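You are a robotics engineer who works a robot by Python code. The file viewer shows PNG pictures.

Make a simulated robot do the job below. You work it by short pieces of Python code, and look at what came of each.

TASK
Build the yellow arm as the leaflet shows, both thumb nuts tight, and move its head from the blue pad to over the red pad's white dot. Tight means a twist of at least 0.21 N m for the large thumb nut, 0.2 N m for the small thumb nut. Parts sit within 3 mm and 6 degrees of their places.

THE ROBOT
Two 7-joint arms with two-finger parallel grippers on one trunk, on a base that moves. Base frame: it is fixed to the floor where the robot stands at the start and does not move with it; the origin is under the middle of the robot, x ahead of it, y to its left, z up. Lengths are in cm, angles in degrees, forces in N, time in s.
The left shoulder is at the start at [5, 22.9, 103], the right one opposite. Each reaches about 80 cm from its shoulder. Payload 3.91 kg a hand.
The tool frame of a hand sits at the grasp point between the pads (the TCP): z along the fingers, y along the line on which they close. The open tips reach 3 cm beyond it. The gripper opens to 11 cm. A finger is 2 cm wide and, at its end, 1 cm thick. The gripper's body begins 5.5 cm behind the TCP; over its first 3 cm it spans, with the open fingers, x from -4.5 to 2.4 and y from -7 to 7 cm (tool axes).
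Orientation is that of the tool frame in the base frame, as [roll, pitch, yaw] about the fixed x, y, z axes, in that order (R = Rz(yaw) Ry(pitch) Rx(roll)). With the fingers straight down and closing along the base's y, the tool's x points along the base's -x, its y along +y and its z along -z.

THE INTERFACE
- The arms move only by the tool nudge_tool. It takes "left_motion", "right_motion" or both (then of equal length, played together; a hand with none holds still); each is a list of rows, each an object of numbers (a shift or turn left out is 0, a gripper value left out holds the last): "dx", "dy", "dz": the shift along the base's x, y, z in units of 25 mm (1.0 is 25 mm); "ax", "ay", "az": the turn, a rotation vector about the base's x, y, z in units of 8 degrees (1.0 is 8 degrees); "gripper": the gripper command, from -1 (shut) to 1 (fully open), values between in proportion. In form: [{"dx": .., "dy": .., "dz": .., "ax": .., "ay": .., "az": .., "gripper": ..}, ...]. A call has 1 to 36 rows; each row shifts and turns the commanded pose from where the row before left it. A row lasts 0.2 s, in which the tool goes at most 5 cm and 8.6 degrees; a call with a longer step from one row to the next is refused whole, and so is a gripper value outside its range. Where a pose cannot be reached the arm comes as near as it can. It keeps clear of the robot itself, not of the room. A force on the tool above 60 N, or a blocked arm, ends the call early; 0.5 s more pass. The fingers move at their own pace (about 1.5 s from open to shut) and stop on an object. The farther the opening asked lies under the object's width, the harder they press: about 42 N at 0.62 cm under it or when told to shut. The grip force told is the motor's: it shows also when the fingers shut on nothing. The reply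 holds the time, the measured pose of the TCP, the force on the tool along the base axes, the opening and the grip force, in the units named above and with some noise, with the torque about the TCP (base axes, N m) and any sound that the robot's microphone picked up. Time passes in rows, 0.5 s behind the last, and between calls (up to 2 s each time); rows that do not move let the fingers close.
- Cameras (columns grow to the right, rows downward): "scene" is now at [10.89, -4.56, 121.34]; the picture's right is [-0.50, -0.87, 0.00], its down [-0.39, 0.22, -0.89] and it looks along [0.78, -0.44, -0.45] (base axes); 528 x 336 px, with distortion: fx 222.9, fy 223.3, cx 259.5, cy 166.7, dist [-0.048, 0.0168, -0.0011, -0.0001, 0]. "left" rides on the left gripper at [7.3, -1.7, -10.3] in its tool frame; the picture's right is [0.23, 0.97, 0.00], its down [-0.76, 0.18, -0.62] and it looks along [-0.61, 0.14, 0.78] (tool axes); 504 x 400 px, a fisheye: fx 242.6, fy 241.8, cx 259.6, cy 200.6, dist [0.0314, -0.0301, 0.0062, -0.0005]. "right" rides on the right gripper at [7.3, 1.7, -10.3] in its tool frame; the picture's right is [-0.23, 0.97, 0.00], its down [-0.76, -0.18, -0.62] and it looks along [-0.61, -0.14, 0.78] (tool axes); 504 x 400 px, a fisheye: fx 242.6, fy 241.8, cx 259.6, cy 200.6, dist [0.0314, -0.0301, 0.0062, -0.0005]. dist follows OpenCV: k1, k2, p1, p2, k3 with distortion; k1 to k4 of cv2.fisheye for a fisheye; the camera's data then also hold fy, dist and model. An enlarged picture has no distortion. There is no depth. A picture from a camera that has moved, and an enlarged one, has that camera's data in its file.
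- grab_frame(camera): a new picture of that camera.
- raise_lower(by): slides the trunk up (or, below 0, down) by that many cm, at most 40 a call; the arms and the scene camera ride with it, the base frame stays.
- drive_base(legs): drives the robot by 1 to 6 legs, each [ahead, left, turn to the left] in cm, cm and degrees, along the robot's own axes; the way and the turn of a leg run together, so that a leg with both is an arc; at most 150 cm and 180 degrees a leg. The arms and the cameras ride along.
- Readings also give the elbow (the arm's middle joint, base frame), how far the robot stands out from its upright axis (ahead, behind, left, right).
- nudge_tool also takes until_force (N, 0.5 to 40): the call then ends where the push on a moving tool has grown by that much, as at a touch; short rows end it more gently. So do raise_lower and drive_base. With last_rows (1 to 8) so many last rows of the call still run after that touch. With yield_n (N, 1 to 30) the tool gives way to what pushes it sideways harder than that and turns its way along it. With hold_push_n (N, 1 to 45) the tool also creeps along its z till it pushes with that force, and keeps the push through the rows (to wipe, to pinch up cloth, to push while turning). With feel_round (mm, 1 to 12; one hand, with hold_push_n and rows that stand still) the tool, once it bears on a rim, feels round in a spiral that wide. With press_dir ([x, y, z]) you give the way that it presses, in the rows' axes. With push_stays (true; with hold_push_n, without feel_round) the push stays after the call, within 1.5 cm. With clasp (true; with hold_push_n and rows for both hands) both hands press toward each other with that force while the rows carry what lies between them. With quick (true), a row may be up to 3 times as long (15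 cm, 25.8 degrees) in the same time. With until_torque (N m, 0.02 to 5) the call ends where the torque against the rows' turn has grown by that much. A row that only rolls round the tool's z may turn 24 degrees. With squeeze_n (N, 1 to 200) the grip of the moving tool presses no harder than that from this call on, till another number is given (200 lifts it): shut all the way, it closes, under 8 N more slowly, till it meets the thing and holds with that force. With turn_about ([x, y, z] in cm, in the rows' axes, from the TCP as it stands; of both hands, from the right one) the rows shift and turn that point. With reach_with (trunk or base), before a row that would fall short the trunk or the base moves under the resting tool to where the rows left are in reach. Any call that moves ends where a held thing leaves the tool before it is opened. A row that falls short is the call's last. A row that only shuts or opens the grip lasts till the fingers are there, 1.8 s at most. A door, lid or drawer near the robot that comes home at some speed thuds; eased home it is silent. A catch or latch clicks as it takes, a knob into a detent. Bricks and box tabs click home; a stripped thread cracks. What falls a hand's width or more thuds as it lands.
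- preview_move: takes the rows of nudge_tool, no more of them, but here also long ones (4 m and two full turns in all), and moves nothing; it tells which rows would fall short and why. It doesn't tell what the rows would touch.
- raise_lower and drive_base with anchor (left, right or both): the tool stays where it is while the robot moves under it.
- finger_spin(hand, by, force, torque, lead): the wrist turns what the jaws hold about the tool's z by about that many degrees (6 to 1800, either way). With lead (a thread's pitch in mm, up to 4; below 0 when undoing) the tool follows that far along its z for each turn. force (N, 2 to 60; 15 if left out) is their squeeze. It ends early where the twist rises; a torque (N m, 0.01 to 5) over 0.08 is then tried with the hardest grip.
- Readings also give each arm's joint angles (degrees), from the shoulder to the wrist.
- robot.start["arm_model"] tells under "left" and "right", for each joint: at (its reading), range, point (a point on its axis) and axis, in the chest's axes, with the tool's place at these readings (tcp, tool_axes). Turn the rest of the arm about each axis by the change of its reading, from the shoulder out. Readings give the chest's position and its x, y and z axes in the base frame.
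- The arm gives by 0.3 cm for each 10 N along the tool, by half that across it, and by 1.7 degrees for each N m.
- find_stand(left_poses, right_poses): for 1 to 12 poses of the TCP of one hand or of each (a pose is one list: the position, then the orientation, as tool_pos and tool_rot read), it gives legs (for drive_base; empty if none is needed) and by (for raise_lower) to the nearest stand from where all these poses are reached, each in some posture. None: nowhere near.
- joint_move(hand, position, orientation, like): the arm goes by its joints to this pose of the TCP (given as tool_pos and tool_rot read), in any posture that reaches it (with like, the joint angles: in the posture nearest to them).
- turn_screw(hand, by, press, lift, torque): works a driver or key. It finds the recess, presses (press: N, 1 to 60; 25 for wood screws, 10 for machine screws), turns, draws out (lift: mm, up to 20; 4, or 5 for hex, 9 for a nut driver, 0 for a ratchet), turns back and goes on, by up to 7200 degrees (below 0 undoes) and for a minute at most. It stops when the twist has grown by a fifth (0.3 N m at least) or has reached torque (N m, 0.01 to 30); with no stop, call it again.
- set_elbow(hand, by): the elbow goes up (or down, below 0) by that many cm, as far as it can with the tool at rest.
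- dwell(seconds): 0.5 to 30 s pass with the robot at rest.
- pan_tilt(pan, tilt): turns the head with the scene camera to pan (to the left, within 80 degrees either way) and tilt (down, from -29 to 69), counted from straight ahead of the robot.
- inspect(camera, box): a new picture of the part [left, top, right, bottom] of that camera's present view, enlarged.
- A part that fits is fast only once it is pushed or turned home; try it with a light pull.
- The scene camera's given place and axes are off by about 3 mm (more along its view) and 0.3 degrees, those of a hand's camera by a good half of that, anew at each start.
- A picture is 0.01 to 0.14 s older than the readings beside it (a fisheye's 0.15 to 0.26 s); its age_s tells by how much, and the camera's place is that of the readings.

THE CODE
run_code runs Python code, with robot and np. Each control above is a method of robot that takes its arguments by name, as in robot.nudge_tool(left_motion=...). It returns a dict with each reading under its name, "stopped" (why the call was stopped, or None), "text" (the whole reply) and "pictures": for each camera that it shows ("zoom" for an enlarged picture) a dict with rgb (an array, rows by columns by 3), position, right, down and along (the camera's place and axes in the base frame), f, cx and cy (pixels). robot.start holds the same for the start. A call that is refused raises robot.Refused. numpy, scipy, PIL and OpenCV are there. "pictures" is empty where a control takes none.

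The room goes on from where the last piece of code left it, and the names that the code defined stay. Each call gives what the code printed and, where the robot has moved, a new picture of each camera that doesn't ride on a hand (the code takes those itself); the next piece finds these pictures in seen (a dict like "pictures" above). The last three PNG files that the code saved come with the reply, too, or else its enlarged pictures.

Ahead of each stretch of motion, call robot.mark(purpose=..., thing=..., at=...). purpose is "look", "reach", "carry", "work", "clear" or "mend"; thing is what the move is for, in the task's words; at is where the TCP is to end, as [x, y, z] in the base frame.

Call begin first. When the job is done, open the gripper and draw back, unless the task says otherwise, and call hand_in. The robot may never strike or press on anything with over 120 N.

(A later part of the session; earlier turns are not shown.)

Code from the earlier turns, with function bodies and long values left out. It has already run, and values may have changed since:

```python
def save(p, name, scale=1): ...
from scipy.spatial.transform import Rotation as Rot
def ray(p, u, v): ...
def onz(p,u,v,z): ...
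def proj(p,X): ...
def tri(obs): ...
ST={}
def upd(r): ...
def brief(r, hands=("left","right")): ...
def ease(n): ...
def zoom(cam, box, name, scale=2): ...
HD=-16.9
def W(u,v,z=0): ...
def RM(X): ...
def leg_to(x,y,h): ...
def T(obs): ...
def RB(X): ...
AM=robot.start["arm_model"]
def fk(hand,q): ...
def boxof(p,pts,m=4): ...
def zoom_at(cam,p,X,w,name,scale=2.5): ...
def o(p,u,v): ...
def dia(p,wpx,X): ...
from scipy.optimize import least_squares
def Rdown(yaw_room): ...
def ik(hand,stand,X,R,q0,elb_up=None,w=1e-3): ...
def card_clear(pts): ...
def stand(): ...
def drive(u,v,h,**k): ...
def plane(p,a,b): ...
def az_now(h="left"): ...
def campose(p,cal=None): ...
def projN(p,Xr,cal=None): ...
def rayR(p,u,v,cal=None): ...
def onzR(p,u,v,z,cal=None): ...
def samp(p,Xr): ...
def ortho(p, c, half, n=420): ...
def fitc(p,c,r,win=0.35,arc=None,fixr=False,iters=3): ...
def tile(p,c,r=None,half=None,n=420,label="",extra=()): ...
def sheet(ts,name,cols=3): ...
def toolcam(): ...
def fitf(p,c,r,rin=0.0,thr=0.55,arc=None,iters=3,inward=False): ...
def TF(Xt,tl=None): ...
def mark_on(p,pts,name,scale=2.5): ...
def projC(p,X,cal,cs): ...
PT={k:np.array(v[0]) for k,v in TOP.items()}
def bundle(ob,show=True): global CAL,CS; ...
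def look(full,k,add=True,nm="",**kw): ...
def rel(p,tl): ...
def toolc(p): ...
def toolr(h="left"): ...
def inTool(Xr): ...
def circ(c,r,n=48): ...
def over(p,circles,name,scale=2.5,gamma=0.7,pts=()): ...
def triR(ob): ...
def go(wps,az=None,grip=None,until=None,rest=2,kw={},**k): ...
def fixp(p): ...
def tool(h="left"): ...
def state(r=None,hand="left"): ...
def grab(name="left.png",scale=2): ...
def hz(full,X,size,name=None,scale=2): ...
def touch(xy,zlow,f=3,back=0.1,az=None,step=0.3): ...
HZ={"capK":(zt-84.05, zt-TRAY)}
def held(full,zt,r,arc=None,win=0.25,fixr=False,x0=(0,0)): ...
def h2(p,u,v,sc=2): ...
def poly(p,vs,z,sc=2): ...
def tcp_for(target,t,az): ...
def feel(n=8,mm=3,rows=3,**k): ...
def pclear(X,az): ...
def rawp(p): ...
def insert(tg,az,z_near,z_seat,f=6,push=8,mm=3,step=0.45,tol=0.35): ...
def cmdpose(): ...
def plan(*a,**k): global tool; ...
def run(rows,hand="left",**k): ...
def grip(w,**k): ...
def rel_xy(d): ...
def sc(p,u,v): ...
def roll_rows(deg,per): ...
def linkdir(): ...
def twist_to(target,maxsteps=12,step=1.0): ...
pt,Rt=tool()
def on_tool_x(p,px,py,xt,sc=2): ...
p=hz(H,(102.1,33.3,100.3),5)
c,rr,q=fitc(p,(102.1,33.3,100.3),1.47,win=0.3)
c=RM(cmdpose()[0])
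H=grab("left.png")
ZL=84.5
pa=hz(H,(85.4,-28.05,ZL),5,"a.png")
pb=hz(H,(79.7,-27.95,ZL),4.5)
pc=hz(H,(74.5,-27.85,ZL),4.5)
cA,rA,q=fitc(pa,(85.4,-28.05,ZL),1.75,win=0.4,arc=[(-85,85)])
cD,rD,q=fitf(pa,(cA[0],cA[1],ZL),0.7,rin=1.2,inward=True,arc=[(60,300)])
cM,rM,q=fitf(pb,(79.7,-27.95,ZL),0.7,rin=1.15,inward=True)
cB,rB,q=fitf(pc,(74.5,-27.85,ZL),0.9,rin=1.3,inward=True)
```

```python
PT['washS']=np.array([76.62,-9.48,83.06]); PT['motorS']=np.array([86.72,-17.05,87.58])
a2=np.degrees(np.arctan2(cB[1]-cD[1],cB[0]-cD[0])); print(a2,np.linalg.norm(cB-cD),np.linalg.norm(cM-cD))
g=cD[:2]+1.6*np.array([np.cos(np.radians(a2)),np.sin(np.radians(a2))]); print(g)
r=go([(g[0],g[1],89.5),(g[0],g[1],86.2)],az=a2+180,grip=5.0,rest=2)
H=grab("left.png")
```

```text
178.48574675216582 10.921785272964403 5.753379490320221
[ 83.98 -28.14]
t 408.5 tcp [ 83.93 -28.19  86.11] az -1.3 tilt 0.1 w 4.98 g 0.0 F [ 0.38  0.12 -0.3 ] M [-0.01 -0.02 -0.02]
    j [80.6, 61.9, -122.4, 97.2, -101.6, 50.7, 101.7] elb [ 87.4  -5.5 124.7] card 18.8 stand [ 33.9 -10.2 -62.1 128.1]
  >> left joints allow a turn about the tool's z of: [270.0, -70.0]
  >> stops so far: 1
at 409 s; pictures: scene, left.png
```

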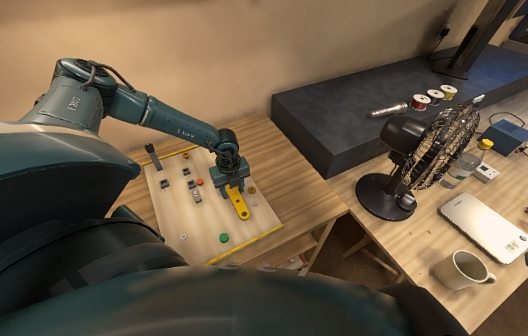

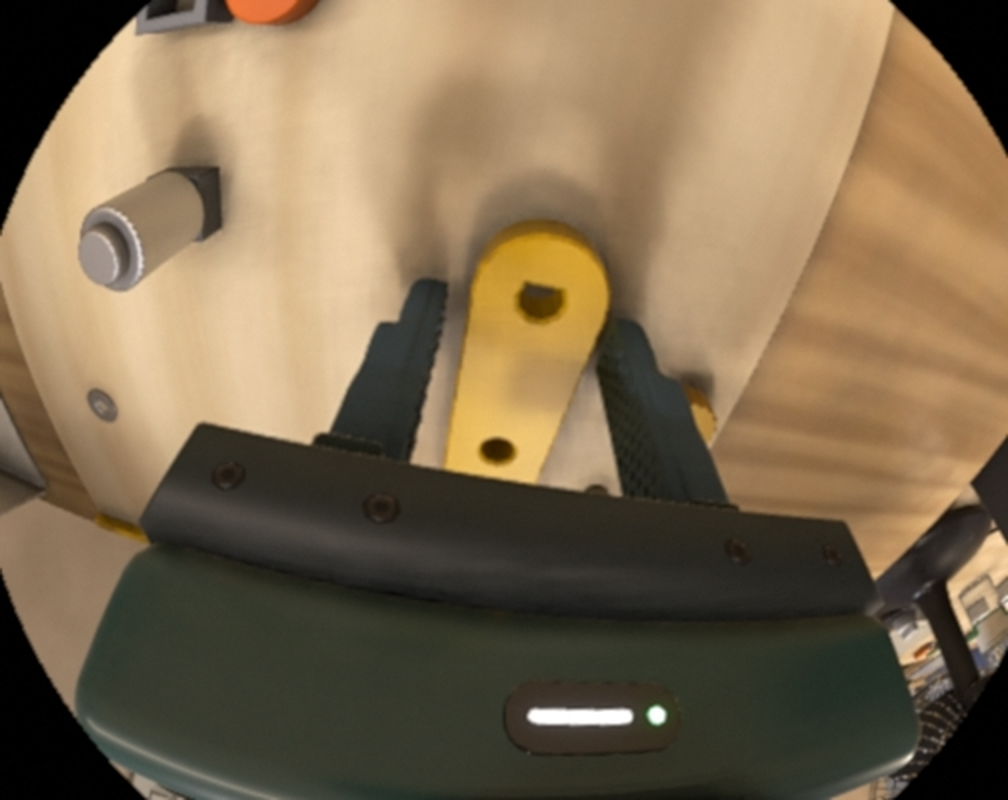

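```python
pa2=hz(H,cD,4.0); pb2=hz(H,cM,3.5)
cD2,rD2,q=fitf(pa2,cD,0.7,rin=1.15,inward=True,arc=[(60,300)]); print("D",cD2,rD2,q)
cM2,rM2,q=fitf(pb2,cM,0.7,rin=1.1,inward=True); print("mid",cM2,rM2,q)
print(triR([(pb,*projN(pb,cM)[0]),(pb2,*projN(pb2,cM2)[0])]))
r=grip(0)
r=upd(robot.dwell(seconds=0.5)); state(r)
H=grab("left.png")
pa2=hz(H,cD,4.0); pb2=hz(H,cM,3.5)
cD3,rD3,q=fitf(pa2,cD,0.7,rin=1.15,inward=True,arc=[(60,300)]); print("D",cD3,rD3,q,inTool(cD3))
cM3,rM3,q=fitf(pb2,cM,0.7,rin=1.1,inward=True); print("mid",cM3,rM3,q,inTool(cM3))
over(pa2,[(cD3,rD3)],"a.png",scale=2)
```

```text
D [ 85.54 -28.24  84.5 ] 0.7209333129342574 0.975
mid [ 79.76 -28.09  84.5 ] 0.6857075981281686 1.0
(array([ 79.92, -28.04,  84.66]), [0.03, 0.03])
t 409.3 tcp [ 83.94 -28.19  86.11] az -1.5 tilt 0.2 w 3.67 g 42.0 F [-0.27 -0.5   0.  ] M [-0.02  0.06 -0.06]
    j [80.6, 61.9, -122.4, 97.2, -101.6, 50.7, 101.7] elb [ 87.4  -5.5 124.7] card 18.8 stand [ 33.9 -10.2 -62.1 128.1]
  >> left joints allow a turn about the tool's z of: [270.0, -70.0]
  >> stops so far: 1
t 409.8 tcp [ 83.94 -28.19  86.11] az -1.2 tilt 0.2 w 3.67 g 42.0 F [-0.72 -0.74 -1.  ] M [ 0.02  0.01 -0.03]
    j [80.6, 61.9, -122.4, 97.2, -101.6, 50.7, 101.7] elb [ 87.4  -5.5 124.7] card 18.8 stand [ 33.9 -10.2 -62.1 128.1]
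  >> stops so far: 1
D [ 85.54 -28.2   84.5 ] 0.7198157520048619 0.825 [ 1.61 -0.01  1.6 ]
mid [ 79.74 -28.09  84.5 ] 0.6882894471779823 1.0 [-4.19 -0.01  1.62]
at 410 s; pictures: scene, left.png, a.png
```

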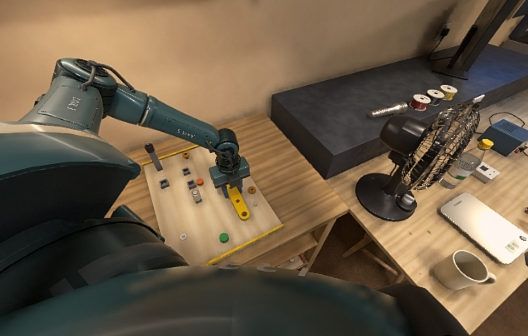

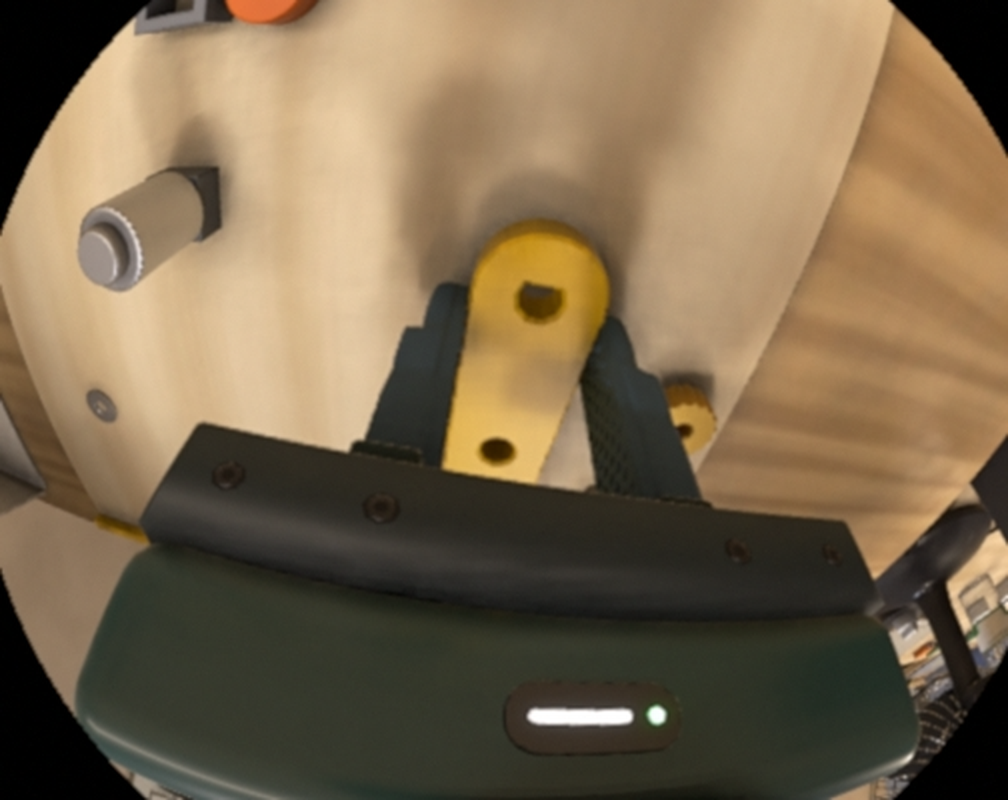

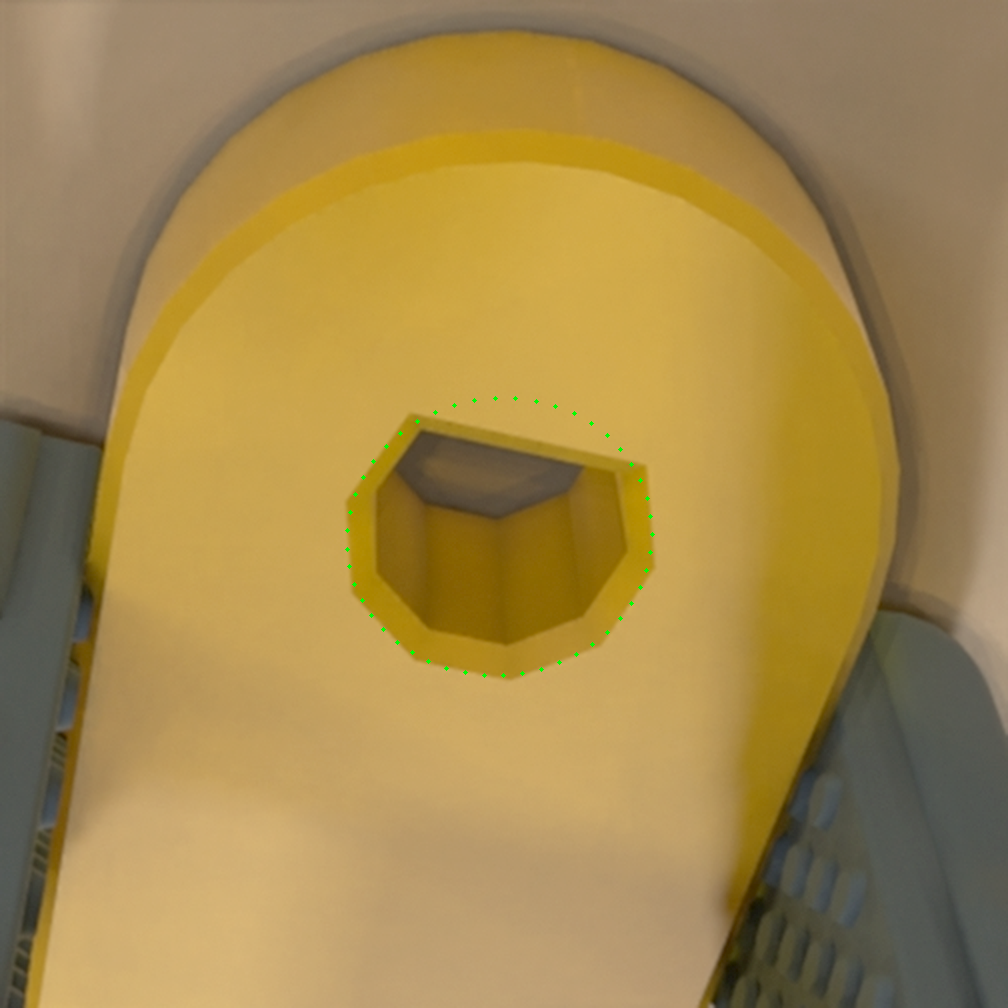

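```python
poly(pa2,[(410,413),(346,502),(353,594),(415,659),(511,680),(602,645),(656,568),(648,465)],84.5)
t_l2=inTool(cD3); HZ['l2']=(1.6,3.21)
AZ2=310.7
tg=tcp_for((98.8,28.5),t_l2,AZ2); print(tg)
for X in [(97,-4,106),(97.8,18,108),(tg[0],tg[1],105.5),(tg[0],tg[1],100.2)]: print(X,pclear(X,AZ2))
robot.mark(purpose="carry",thing="link 2 (forearm)",at=list(W(tg[0],tg[1],100.25)))
r=go([(83.94,-28.19,90.5),(90,-22,100),(97.5,-3,106.5),(98.2,18,108),(tg[0],tg[1],105.8)],az=AZ2,rest=3,turn_at=(0.15,0.9))
H=grab("left.png"); p=hz(H,(98.8,28.5,98),9,"a.png")
```

```text
[ 85.56 -28.21   0.76] [  46.7   87.8  124.6  160.  -163.  -126.6  -90.   -49. ] [0.76 0.76 0.76 0.76 0.77 0.76 0.76 0.77]
[97.74 29.71]
(97, -4, 106) pred q[ 87. 113. -94. 104. -90.  83.   4.] err 0.0 elb [ 77.7  18.8 128.5] card 19.5
(97.8, 18, 108) pred q[ 81. 133. -92.  88. -84.  82. -33.] err 0.0 elb [ 68.7  24.5 131.1] card 21.1
(97.74020456405016, 29.71316496752316, 105.5) pred q[ 84. 133. -99.  66. -81.  79. -55.] err 0.0 elb [ 68.5  24.7 129.7] card 19.1
(97.74020456405016, 29.71316496752316, 100.2) pred q[  89.  131. -109.   64.  -80.   73.  -56.] err 0.0 elb [ 69.4  24.4 127.8] card 15.6
t 415.7 tcp [ 97.87  30.17 105.79] az -49.4 tilt 0.1 w 3.67 g 42.4 F [-0.22  0.04 -0.7 ] M [-0.03 -0.02  0.03]
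    j [100.6, 133.9, -91.5, 64.9, -99.2, 92.5, -56.2] elb [ 68.4  24.8 124. ] card 16.1 stand [ 33.9 -10.2 -62.1 127.6]
  >> left joints allow a turn about the tool's z of: [110.0, -240.0]
  >> stops so far: 1
at 416 s; pictures: scene, left.png, a.png
```

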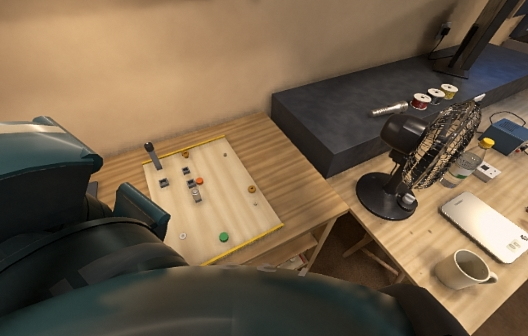

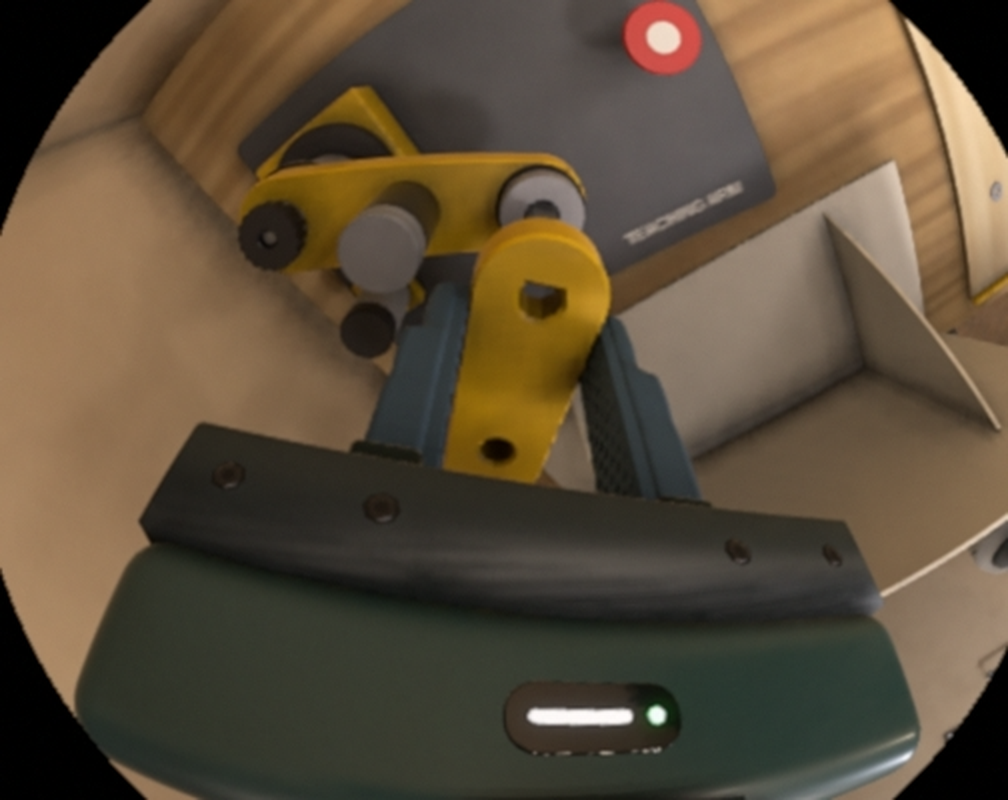

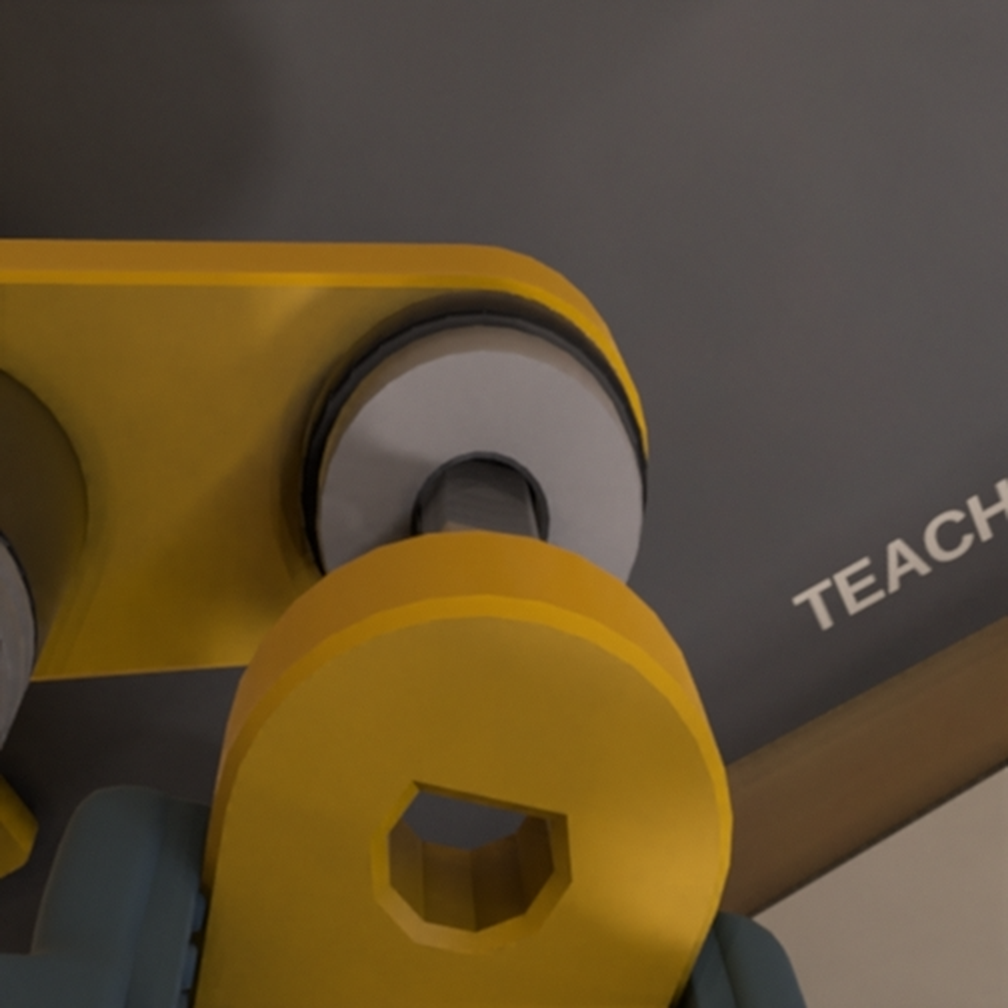

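```python
p=hz(H,(98.8,28.5,97.0),4.5)
cS,rS,q=fitf(p,(98.8,28.5,97.0),1.65,rin=1.15,thr=0.9,arc=[(-140,45)]); print(cS,rS,q)
cS2,rS2,q=fitc(p,cS,0.72,win=0.12,arc=[(-130,35)]); print(cS2,rS2,q)
over(p,[(cS,rS),(cS2,rS2)],"a.png",scale=2)
pa2=hz(H,TF(t_l2),3.5); cD4,rD4,q=fitf(pa2,TF(t_l2),0.7,rin=1.15,inward=True,thr=0.35,arc=[(10,250)]); print("D",cD4,rD4,q,inTool(cD4))
over(pa2,[(cD4,rD4)],"b.png",scale=2)
look(H,'red',nm='l2 hover')
print(RM(cmdpose()[0]))
```

```text
[98.89 28.48 97.  ] 1.6498666705057778 0.6774193548387096
[98.88 28.53 97.  ] 0.728755315846786 0.7090909090909091
D [ 98.93  28.94 104.19] 0.7292977536266112 0.7375 [ 1.62 -0.01  1.6 ]
red [101.66  18.46  89.16] r 0.901 q 1.00 off [ 0.04 -0.06  0.  ]
[ 97.79  29.9  105.8 ]
at 416 s; pictures: a.png, b.png
```

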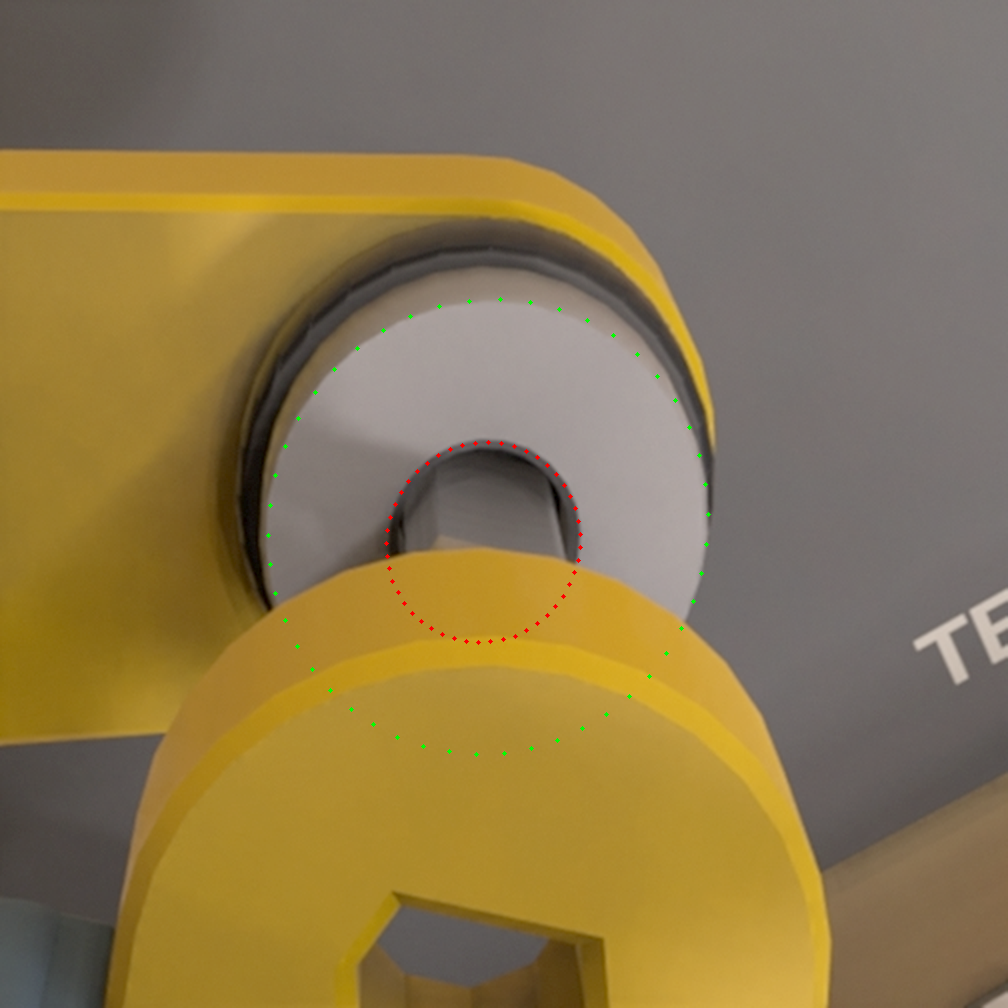

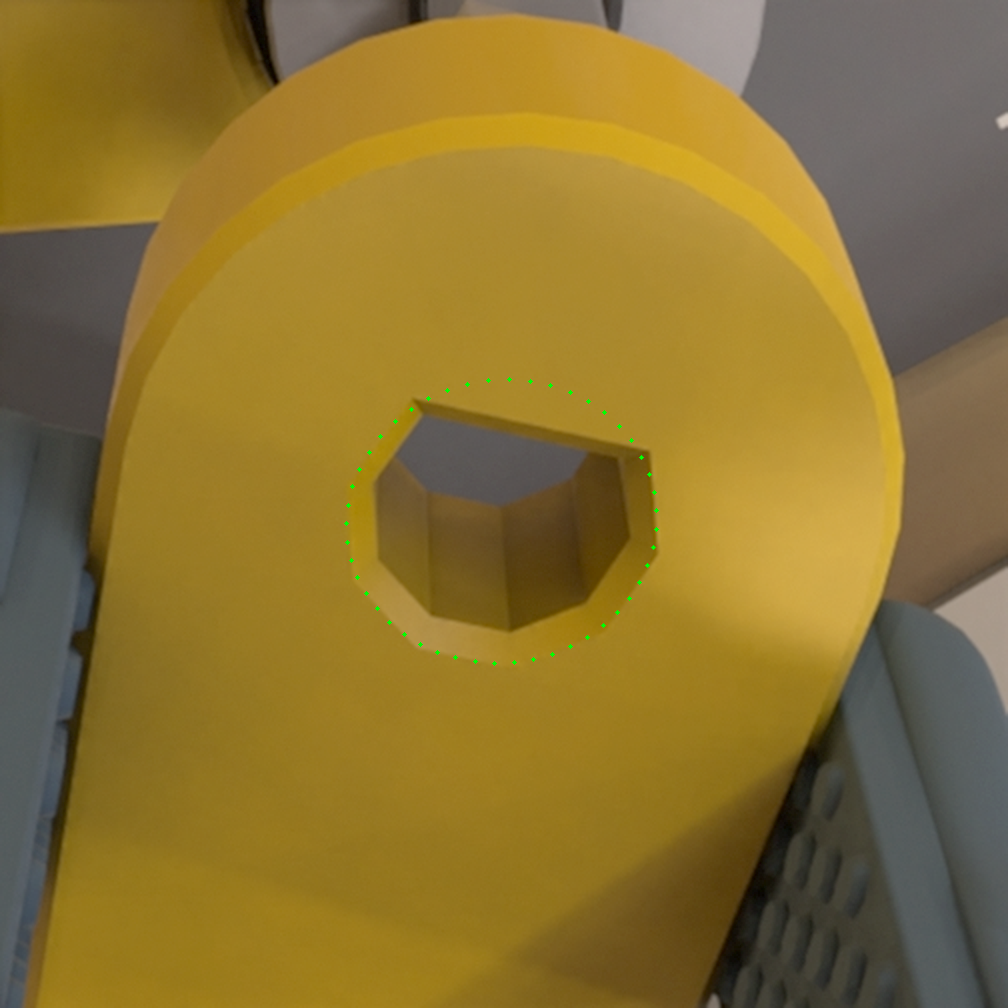

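```python
PIN=np.array([98.88,28.5])
tg=rel_xy(PIN-cD4[:2]); print(tg)
r=go([(tg[0],tg[1],104.0),(tg[0],tg[1],99.8)],az=AZ2,vmax=0.45,until=6)
print(TF(t_l2))
H=grab("left.png"); p=hz(H,TF(t_l2),6,"a.png")
```

```text
[97.74 29.46]
t 418.8 tcp [ 97.82  29.46 101.72] az -49.4 tilt 0.1 w 3.67 g 42.1 F [0.57 0.17 1.7 ] M [ 0.   -0.04 -0.04]
    j [105.8, 134.4, -98.2, 65.1, -101.2, 88.3, -55.5] elb [ 68.3  24.4 121.9] card 13.4 stand [ 33.9 -10.2 -62.1 127.9]
  >> left joints allow a turn about the tool's z of: [110.0, -250.0]
  >> stops so far: 1
  >> stopped in row 13 (left hand): the force on the tool changed by as much as was asked; the commanded pose now lies on the row's line, as far along as the tool got
[ 98.88  28.24 100.12]
at 419 s; pictures: scene, left.png, a.png
```

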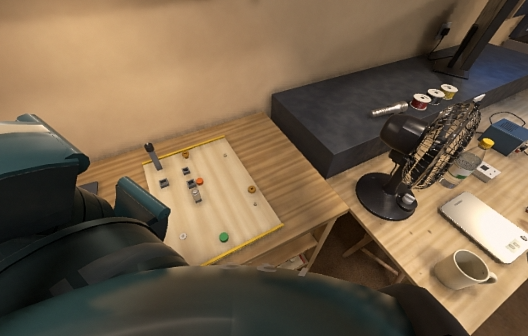

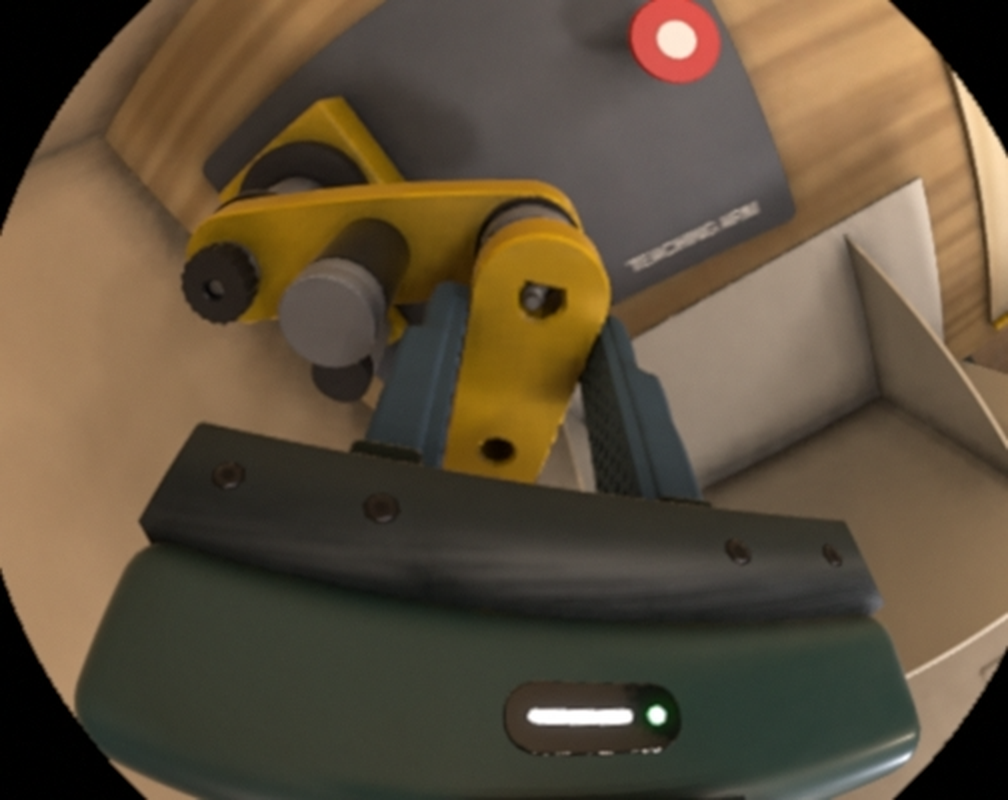

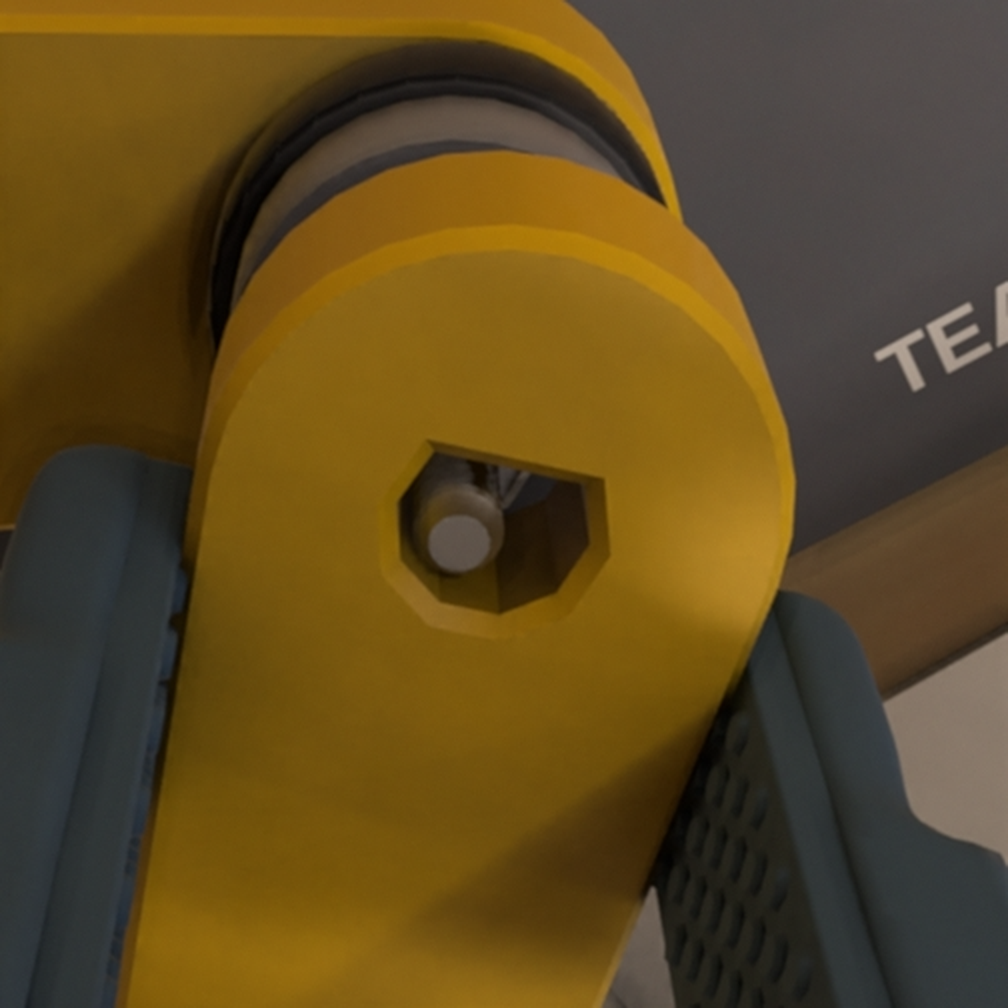

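```python
zt=RM(tool()[0])[2]-1.6
hc=poly(p,[(428,439),(379,507),(382,575),(426,626),(499,639),(569,612),(610,555),(606,479)],zt)
for z in (99.8,99.95,100.1):
    s=onzR(*h2(p,459,543),z); print(z,s,s[:2]-hc[:2])
cS,rS,q=fitc(p,(98.88,28.5,97.0),1.65,win=0.2,arc=[(-70,10)],fixr=True); print(cS,q, cS[:2]-hc[:2])
print(RM(cmdpose()[0]),RM(tool()[0]))
```

```text
[98.89 28.22  0.76] [  -2.7   39.5   75.9  110.9  147.8 -174.3 -137.8  -97.9] [0.76 0.74 0.76 0.78 0.75 0.74 0.75 0.77]
99.8 [98.83 28.52 99.8 ] [-0.06  0.3 ]
99.95 [98.9  28.48 99.95] [0.   0.26]
100.1 [ 98.96  28.44 100.1 ] [0.07 0.22]
[98.68 28.36 97.  ] 0.7407407407407407 [-0.21  0.14]
[ 97.82  29.46 101.72] [ 97.82  29.46 101.72]
at 419 s; pictures: none, as the robot has not moved
```

```python
tg=rel_xy((-0.02,0.27))
r=go([(tg[0],tg[1],101.85)],az=AZ2,rest=1,nmin=1)
r=go([(tg[0],tg[1],99.8)],az=AZ2,vmax=0.35,until=10)
print(TF(t_l2))
H=grab("left.png"); p=hz(H,TF(t_l2),6,"a.png")
```

```text
t 419.4 tcp [ 97.81  29.66 101.87] az -49.4 tilt 0.2 w 3.67 g 42.1 F [ 0.07  0.12 -1.3 ] M [ 0.02 -0.03  0.03]
    j [105.7, 134.5, -98.0, 64.8, -101.1, 88.4, -55.8] elb [ 68.2  24.2 122. ] card 13.5 stand [ 33.9 -10.2 -62.1 127.9]
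  >> left joints allow a turn about the tool's z of: [110.0, -250.0]
  >> stops so far: 1
t 421.4 tcp [ 97.91  29.62 100.23] az -49.3 tilt 0.1 w 3.67 g 41.4 F [-0.28  3.68  9.  ] M [0.23 0.1  0.05]
    j [107.2, 134.2, -100.9, 63.6, -101.4, 86.1, -56.0] elb [ 68.5  24.1 121.4] card 12.4 stand [ 33.9 -10.2 -62.1 127.8]
  >> left joints allow a turn about the tool's z of: [110.0, -250.0]
  >> heard: snap
  >> stops so far: 1
[98.97 28.41 98.62]
at 421 s; pictures: scene, left.png, a.png
```

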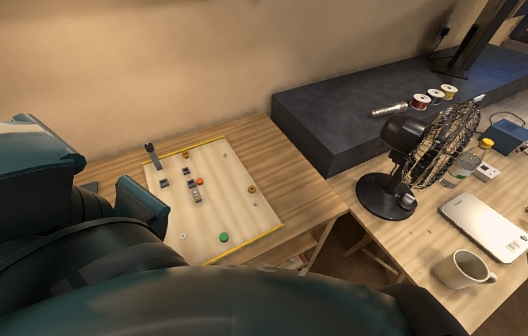

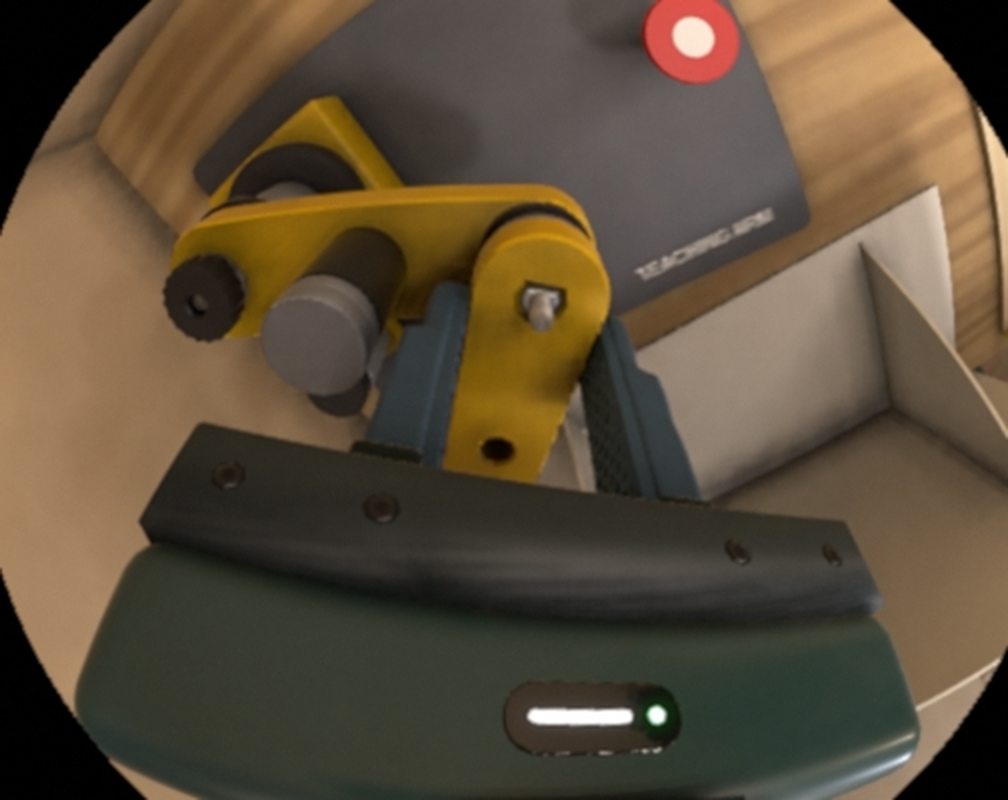

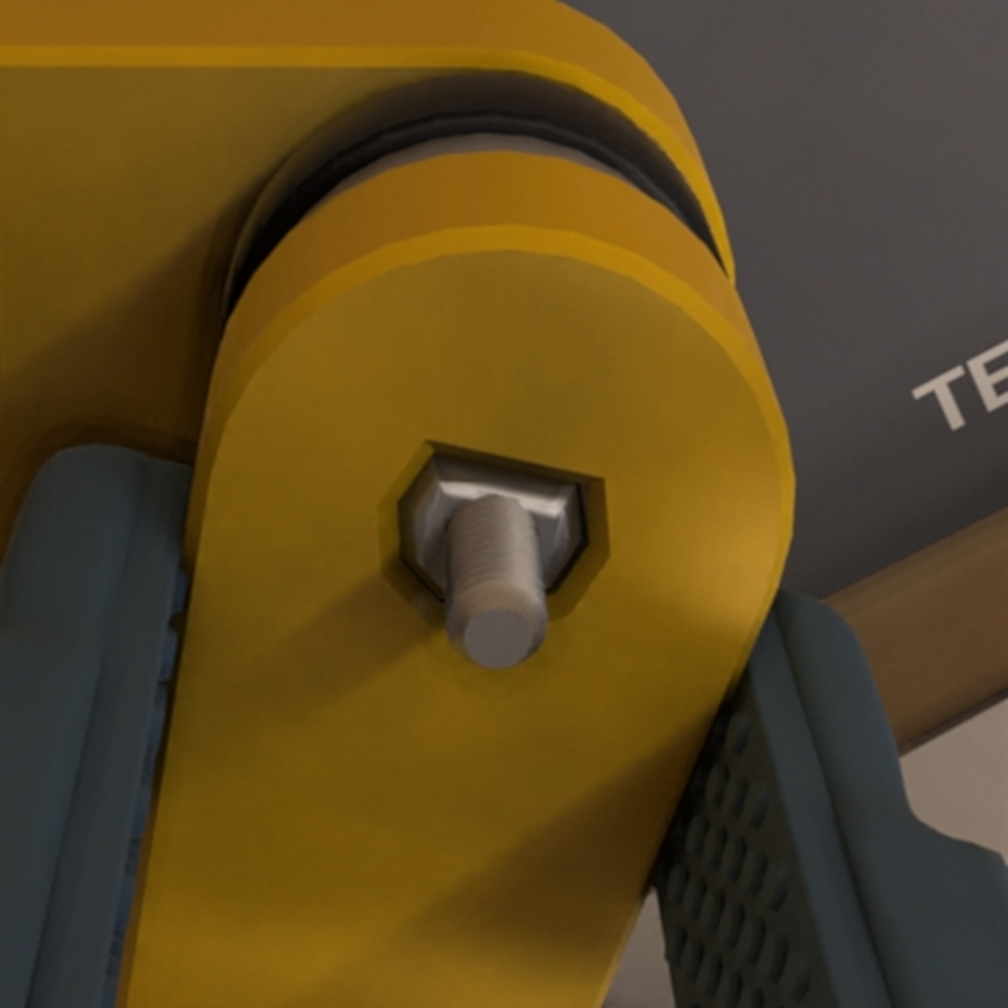

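```python
for az in (270,310,350):
    for X in [(96,0,105),(86,-10,100),(76.6,-9.5,93),(76.6,-9.5,85.9)]: print(az,X,pclear(X,az))
```

```text
270 (96, 0, 105) pred q[ 107.  121. -105.  106.  -98.   92.  -42.] err 0.0 elb [ 74.5  21.  123.3] card 15.4
270 (86, -10, 100) pred q[ 106.  113. -120.  126. -104.   81.  -12.] err 0.0 elb [ 77.7  18.5 124. ] card 13.2
270 (76.6, -9.5, 93) pred q[ 113.  116. -147.  137. -124.   74.    3.] err 0.0 elb [ 76.5  19.  121.5] card 8.7
270 (76.6, -9.5, 85.9) pred q[ 129.  147. -147.  128. -128.   84.  -30.] err 4.5 elb [ 63.5  20.9 110.5] card 5.0
310 (96, 0, 105) pred q[ 109.  121. -106.  106.  -99.   93.   -2.] err 0.0 elb [ 74.4  20.9 122.7] card 14.9
310 (86, -10, 100) pred q[ 110.  114. -122.  126. -105.   83.   27.] err 0.0 elb [ 77.5  18.5 123.1] card 12.8
310 (76.6, -9.5, 93) pred q[ 113.  116. -147.  137. -124.   74.   43.] err 0.0 elb [ 76.5  19.  121.5] card 8.7
310 (76.6, -9.5, 85.9) pred q[ 129.  147. -147.  128. -128.   84.   10.] err 4.5 elb [ 63.5  20.9 110.5] card 5.0
350 (96, 0, 105) pred q[ 112.  122. -107.  106. -100.   95.   38.] err 0.0 elb [ 74.4  20.8 121.8] card 14.3
350 (86, -10, 100) pred q[ 115.  115. -126.  126. -106.   86.   66.] err 0.0 elb [ 77.   18.6 121.7] card 12.2
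350 (76.6, -9.5, 93) pred q[ 113.  116. -147.  137. -124.   74.   83.] err 0.0 elb [ 76.4  19.  121.5] card 8.7
350 (76.6, -9.5, 85.9) pred q[ 129.  147. -147.  128. -128.   84.   50.] err 4.5 elb [ 63.5  20.9 110.5] card 5.0
at 421 s; pictures: none, as the robot has not moved
```

```python
rng=np.random.default_rng(0)
def postures(X,az,st=None,n=60):
    st=stand() if st is None else st; out=[]
    lim=np.array(ST['arm_model']['left']['range'])
    for i in range(n):
        q0=np.array([rng.uniform(-20,160),rng.uniform(20,140),rng.uniform(-140,-30),110,rng.uniform(-150,-50),rng.uniform(40,110),0])
        q,e,pts=ik("left",st,W(*X),Rdown(az),q0,w=1e-3)
        if e<0.2: out.append((q,pts[3],card_clear(pts)))
    out.sort(key=lambda o:o[0][0]); return out
for q,e,c in postures((76.6,-9.5,85.9),310)[::3]: print(q.round(0),e.round(1),round(c,1))
```

```text
[  -3.   91.  -55.  127. -133.   46.   66.] [ 84.4   9.7 126.7] 7.3
[   4.   91.  -62.  127. -133.   46.   66.] [ 84.4   9.7 126.7] 7.3
[  12.   91.  -70.  127. -133.   46.   66.] [ 84.3   9.8 126.6] 7.3
[  15.   91.  -74.  127. -133.   46.   66.] [ 84.3   9.8 126.6] 7.2
[  24.   91.  -82.  127. -133.   46.   66.] [ 84.3   9.9 126.6] 7.2
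[  29.   91.  -87.  127. -133.   46.   66.] [ 84.3   9.9 126.6] 7.2
[  35.   91.  -92.  127. -133.   47.   66.] [ 84.3   9.9 126.5] 7.2
[  39.   91.  -97.  127. -133.   47.   66.] [ 84.3  10.  126.5] 7.2
[  40.   91.  -98.  127. -133.   47.   65.] [ 84.3  10.  126.5] 7.2
[  41.   91.  -99.  127. -133.   47.   65.] [ 84.3  10.  126.5] 7.2
[  46.   91. -103.  127. -133.   47.   65.] [ 84.2  10.  126.5] 7.2
[  51.   91. -108.  127. -133.   47.   65.] [ 84.2  10.  126.5] 7.2
[  55.   91. -112.  127. -133.   47.   65.] [ 84.2  10.  126.4] 7.1
[  63.   91. -121.  127. -133.   47.   65.] [ 84.2  10.1 126.4] 7.1
[  65.   91. -123.  127. -133.   47.   65.] [ 84.2  10.1 126.4] 7.1
[  69.   91. -127.  127. -133.   47.   65.] [ 84.1  10.2 126.4] 7.1
[  75.   91. -133.  127. -133.   47.   65.] [ 84.1  10.2 126.3] 7.1
[  84.   91. -142.  127. -133.   47.   65.] [ 84.1  10.3 126.2] 7.0
[  90.   92. -147.  127. -133.   48.   64.] [ 84.   10.4 126.2] 7.0
[  90.   92. -147.  127. -133.   48.   64.] [ 84.   10.4 126.2] 7.0
at 421 s; pictures: none, as the robot has not moved
```

```python
def sweep(X,az,st=None,j2s=range(30,146,8),q0=None):
    u,v,h,zc=stand() if st is None else st; a=np.radians(h+HD); Rc=np.array([[np.cos(a),-np.sin(a),0],[np.sin(a),np.cos(a),0],[0,0,1]]); c=W(u,v,zc)
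    Xc=Rc.T@(W(*X)-c); Rl=Rc.T@Rdown(az); rg=np.array(AM['left']["range"])
    for j2 in j2s:
        for s in ([30,j2,-70,120,-120,50,50],[110,j2,-120,120,-120,80,30],[100,j2,-20,120,-150,80,30]):
            s=np.array(s,float)
            def f(q):
                p,Rm,pts=fk('left',q); return list(p-Xc)+list(20*Rot.from_matrix(Rm@Rl.T).as_rotvec())+[q[1]-j2]+list(1e-4*(q-s))
            s_=least_squares(f,np.clip(s,rg[:,0]+1,rg[:,1]-1),bounds=(rg[:,0],rg[:,1]))
            p,Rm,pts=fk('left',s_.x); pts=np.array([RM(c+Rc@k) for k in pts])
            if s_.cost<0.02: print(j2,s_.x.round(0),pts[3].round(1),"card %.1f"%card_clear(pts)); break
sweep((76.6,-9.5,85.9),310)
print('stand further right'); sweep((76.6,-9.5,85.9),310,st=(33.9,-22,-62,128))
```

```text
30 [ -40.   30.   19.  127. -145.   90.   16.] [ 63.4  17.5 106.4] card 9.6
38 [ -43.   38.   16.  127. -141.   85.   23.] [ 66.7  18.6 109. ] card 8.2
46 [ -46.   46.   14.  127. -138.   80.   30.] [ 70.   19.  111.8] card 6.8
54 [ -49.   54.   12.  127. -136.   74.   36.] [ 73.1  18.7 114.6] card 5.6
62 [ -52.   62.   10.  127. -134.   68.   42.] [ 76.1  17.8 117.5] card 4.9
70 [ -55.   70.    8.  127. -132.   62.   48.] [ 78.9  16.2 120.3] card 4.8
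78 [ -59.   78.    7.  127. -132.   56.   55.] [ 81.3  14.1 122.9] card 5.5
86 [ -66.   86.   10.  126. -132.   50.   62.] [ 83.4  11.3 125.3] card 6.6
94 [ -47.   94.  -13.  127. -134.   44.   70.] [ 85.    8.3 127.6] card 7.9
102 [ -57.  102.   -7.  127. -137.   38.   79.] [ 86.3   4.8 129.5] card 9.2
110 [ -61.  110.   -8.  127. -142.   32.   90.] [ 87.    0.9 131.1] card 10.4
118 [ -64.  118.  -10.  127. -150.   28.  104.] [ 87.2  -3.1 132.3] card 11.5
stand further right
110 [  66.  110. -135.  126. -139.   35.   51.] [ 78.4   6.2 130.5] card 9.6
118 [  83.  118. -145.  126. -134.   42.   39.] [ 74.7   9.5 128.1] card 8.9
at 421 s; pictures: none, as the robot has not moved
```

```python
def swivel(X,az,st,q0=None,show=True):
    u,v,h,zc=st; a=np.radians(h+HD); Rc=np.array([[np.cos(a),-np.sin(a),0],[np.sin(a),np.cos(a),0],[0,0,1]]); c=W(u,v,zc)
    Xc=Rc.T@(W(*X)-c); Rl=Rc.T@Rdown(az); rg=np.array(AM['left']["range"]); out=[]
    for j3 in (-145,-135,-120,-105,-90):
        s=np.array([80,75,j3,110,-110,55,50],float)
        def f(q):
            p,Rm,pts=fk('left',q); return list(p-Xc)+list(20*Rot.from_matrix(Rm@Rl.T).as_rotvec())+[q[2]-j3]+list(1e-4*(q-s))
        s_=least_squares(f,np.clip(s,rg[:,0]+1,rg[:,1]-1),bounds=(rg[:,0],rg[:,1]))
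        p,Rm,pts=fk('left',s_.x); pts=np.array([RM(c+Rc@k) for k in pts])
        if s_.cost<0.02: out.append((s_.x,pts[3],card_clear(pts)))
    if show:
        print(st," | ".join("j1 %.0f j2 %.0f j3 %.0f c %.1f"%(q[0],q[1],q[2],c) for q,e,c in out))
    return out
X=(76.6,-9.5,85.9)
for st in [(33.9,-10.15,-62,128),(33.9,-10.15,-62,120),(33.9,-10.15,-62,112),(33.9,-10.15,-75,128),(33.9,-10.15,-50,128),(33.9,-10.15,-40,128),(33.9,-20,-62,128),(33.9,-28,-62,128),(26,-10.15,-62,128),(20,-10.15,-62,128),(26,-18,-62,128),(20,-18,-62,128)]: swivel(X,310,st)
```

```text
(33.9, -10.15, -62, 128) j1 87 j2 91 j3 -145 c 7.1 | j1 77 j2 91 j3 -135 c 7.1 | j1 62 j2 91 j3 -120 c 7.1 | j1 47 j2 90 j3 -105 c 7.2 | j1 32 j2 90 j3 -90 c 7.2
(33.9, -10.15, -62, 120) j1 112 j2 116 j3 -145 c 4.2 | j1 97 j2 109 j3 -135 c 4.0 | j1 78 j2 105 j3 -120 c 4.5 | j1 61 j2 103 j3 -105 c 5.0 | j1 44 j2 103 j3 -90 c 5.6
(33.9, -10.15, -62, 112) 
(33.9, -10.15, -75, 128) j1 80 j2 111 j3 -145 c 8.0 | j1 66 j2 106 j3 -135 c 9.0 | j1 47 j2 102 j3 -120 c 9.8 | j1 30 j2 101 j3 -105 c 10.3 | j1 13 j2 101 j3 -90 c 10.8
(33.9, -10.15, -50, 128) j1 91 j2 69 j3 -145 c 7.2 | j1 83 j2 72 j3 -135 c 6.5 | j1 70 j2 75 j3 -120 c 5.8 | j1 57 j2 76 j3 -105 c 5.2 | j1 44 j2 77 j3 -90 c 4.8
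(33.9, -10.15, -40, 128) j1 93 j2 52 j3 -145 c 7.7 | j1 86 j2 57 j3 -135 c 6.6 | j1 75 j2 61 j3 -120 c 5.3 | j1 62 j2 64 j3 -105 c 4.5 | j1 50 j2 64 j3 -90 c 4.1
(33.9, -20, -62, 128) j1 84 j2 114 j3 -145 c 8.4 | j1 68 j2 107 j3 -135 c 9.0 | j1 49 j2 103 j3 -120 c 9.7 | j1 31 j2 102 j3 -105 c 10.1 | j1 14 j2 101 j3 -90 c 10.5
(33.9, -28, -62, 128) j1 87 j2 134 j3 -145 c 10.7 | j1 57 j2 114 j3 -135 c 11.2 | j1 35 j2 108 j3 -120 c 11.8
(26, -10.15, -62, 128) j1 96 j2 94 j3 -145 c 8.0 | j1 85 j2 93 j3 -135 c 8.1 | j1 69 j2 93 j3 -120 c 8.2 | j1 54 j2 92 j3 -105 c 8.3 | j1 38 j2 92 j3 -90 c 8.4
(20, -10.15, -62, 128) j1 99 j2 92 j3 -145 c 9.4 | j1 88 j2 92 j3 -135 c 9.4 | j1 73 j2 91 j3 -120 c 9.4 | j1 58 j2 91 j3 -105 c 9.5 | j1 42 j2 91 j3 -90 c 9.5
(26, -18, -62, 128) j1 100 j2 115 j3 -145 c 9.2 | j1 82 j2 107 j3 -135 c 9.5 | j1 62 j2 103 j3 -120 c 9.9 | j1 44 j2 101 j3 -105 c 10.3 | j1 26 j2 101 j3 -90 c 10.6
(20, -18, -62, 128) j1 105 j2 111 j3 -145 c 10.4 | j1 87 j2 104 j3 -135 c 10.6 | j1 67 j2 101 j3 -120 c 10.9 | j1 49 j2 100 j3 -105 c 11.0 | j1 31 j2 99 j3 -90 c 11.2
at 421 s; pictures: none, as the robot has not moved
```

```python
c=RM(tool()[0])
robot.mark(purpose="clear",thing="link 2 (forearm)",at=list(W(c[0],c[1],105)))
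r=run([{"dz":0.1,"gripper":4.5/5.5-1},{"dx":0.0},{"dx":0.0},{"dx":0.0}])
c=RM(cmdpose()[0])
r=go([(c[0],c[1],105.0)],az=AZ2,rest=2)
H=grab("left.png")
pm=hz(H,(95.2,32.8,98.62),4); cM4,rM4,q=fitf(pm,(95.2,32.8,98.62),0.69,rin=1.1,inward=True,thr=0.4); print("mid",cM4,rM4,q)
p=hz(H,(97.5,30,98.6),10,"a.png")
```

```text
t 422.3 tcp [ 97.87  29.57 100.03] az -49.3 tilt 0.2 w 4.55 g 0.0 F [-0.23 -0.28 -0.7 ] M [-0.02  0.02  0.  ]
    j [107.1, 134.2, -101.0, 63.8, -101.4, 86.0, -55.8] elb [ 68.5  24.1 121.4] card 12.4 stand [ 33.9 -10.2 -62.1 127.9]
  >> left joints allow a turn about the tool's z of: [110.0, -250.0]
  >> stops so far: 1
t 423.4 tcp [ 97.76  29.6  105.09] az -49.2 tilt 0.2 w 4.55 g 0.0 F [0.45 0.24 0.3 ] M [0.   0.   0.01]
    j [102.3, 134.5, -93.2, 66.3, -100.3, 91.6, -55.0] elb [ 68.4  24.5 123.4] card 15.6 stand [ 33.9 -10.2 -62.1 127.9]
  >> left joints allow a turn about the tool's z of: [110.0, -230.0]
  >> stops so far: 1
mid [95.07 32.85 98.62] 0.7045857329834535 0.17777777777777778
at 423 s; pictures: scene, left.png, a.png
```

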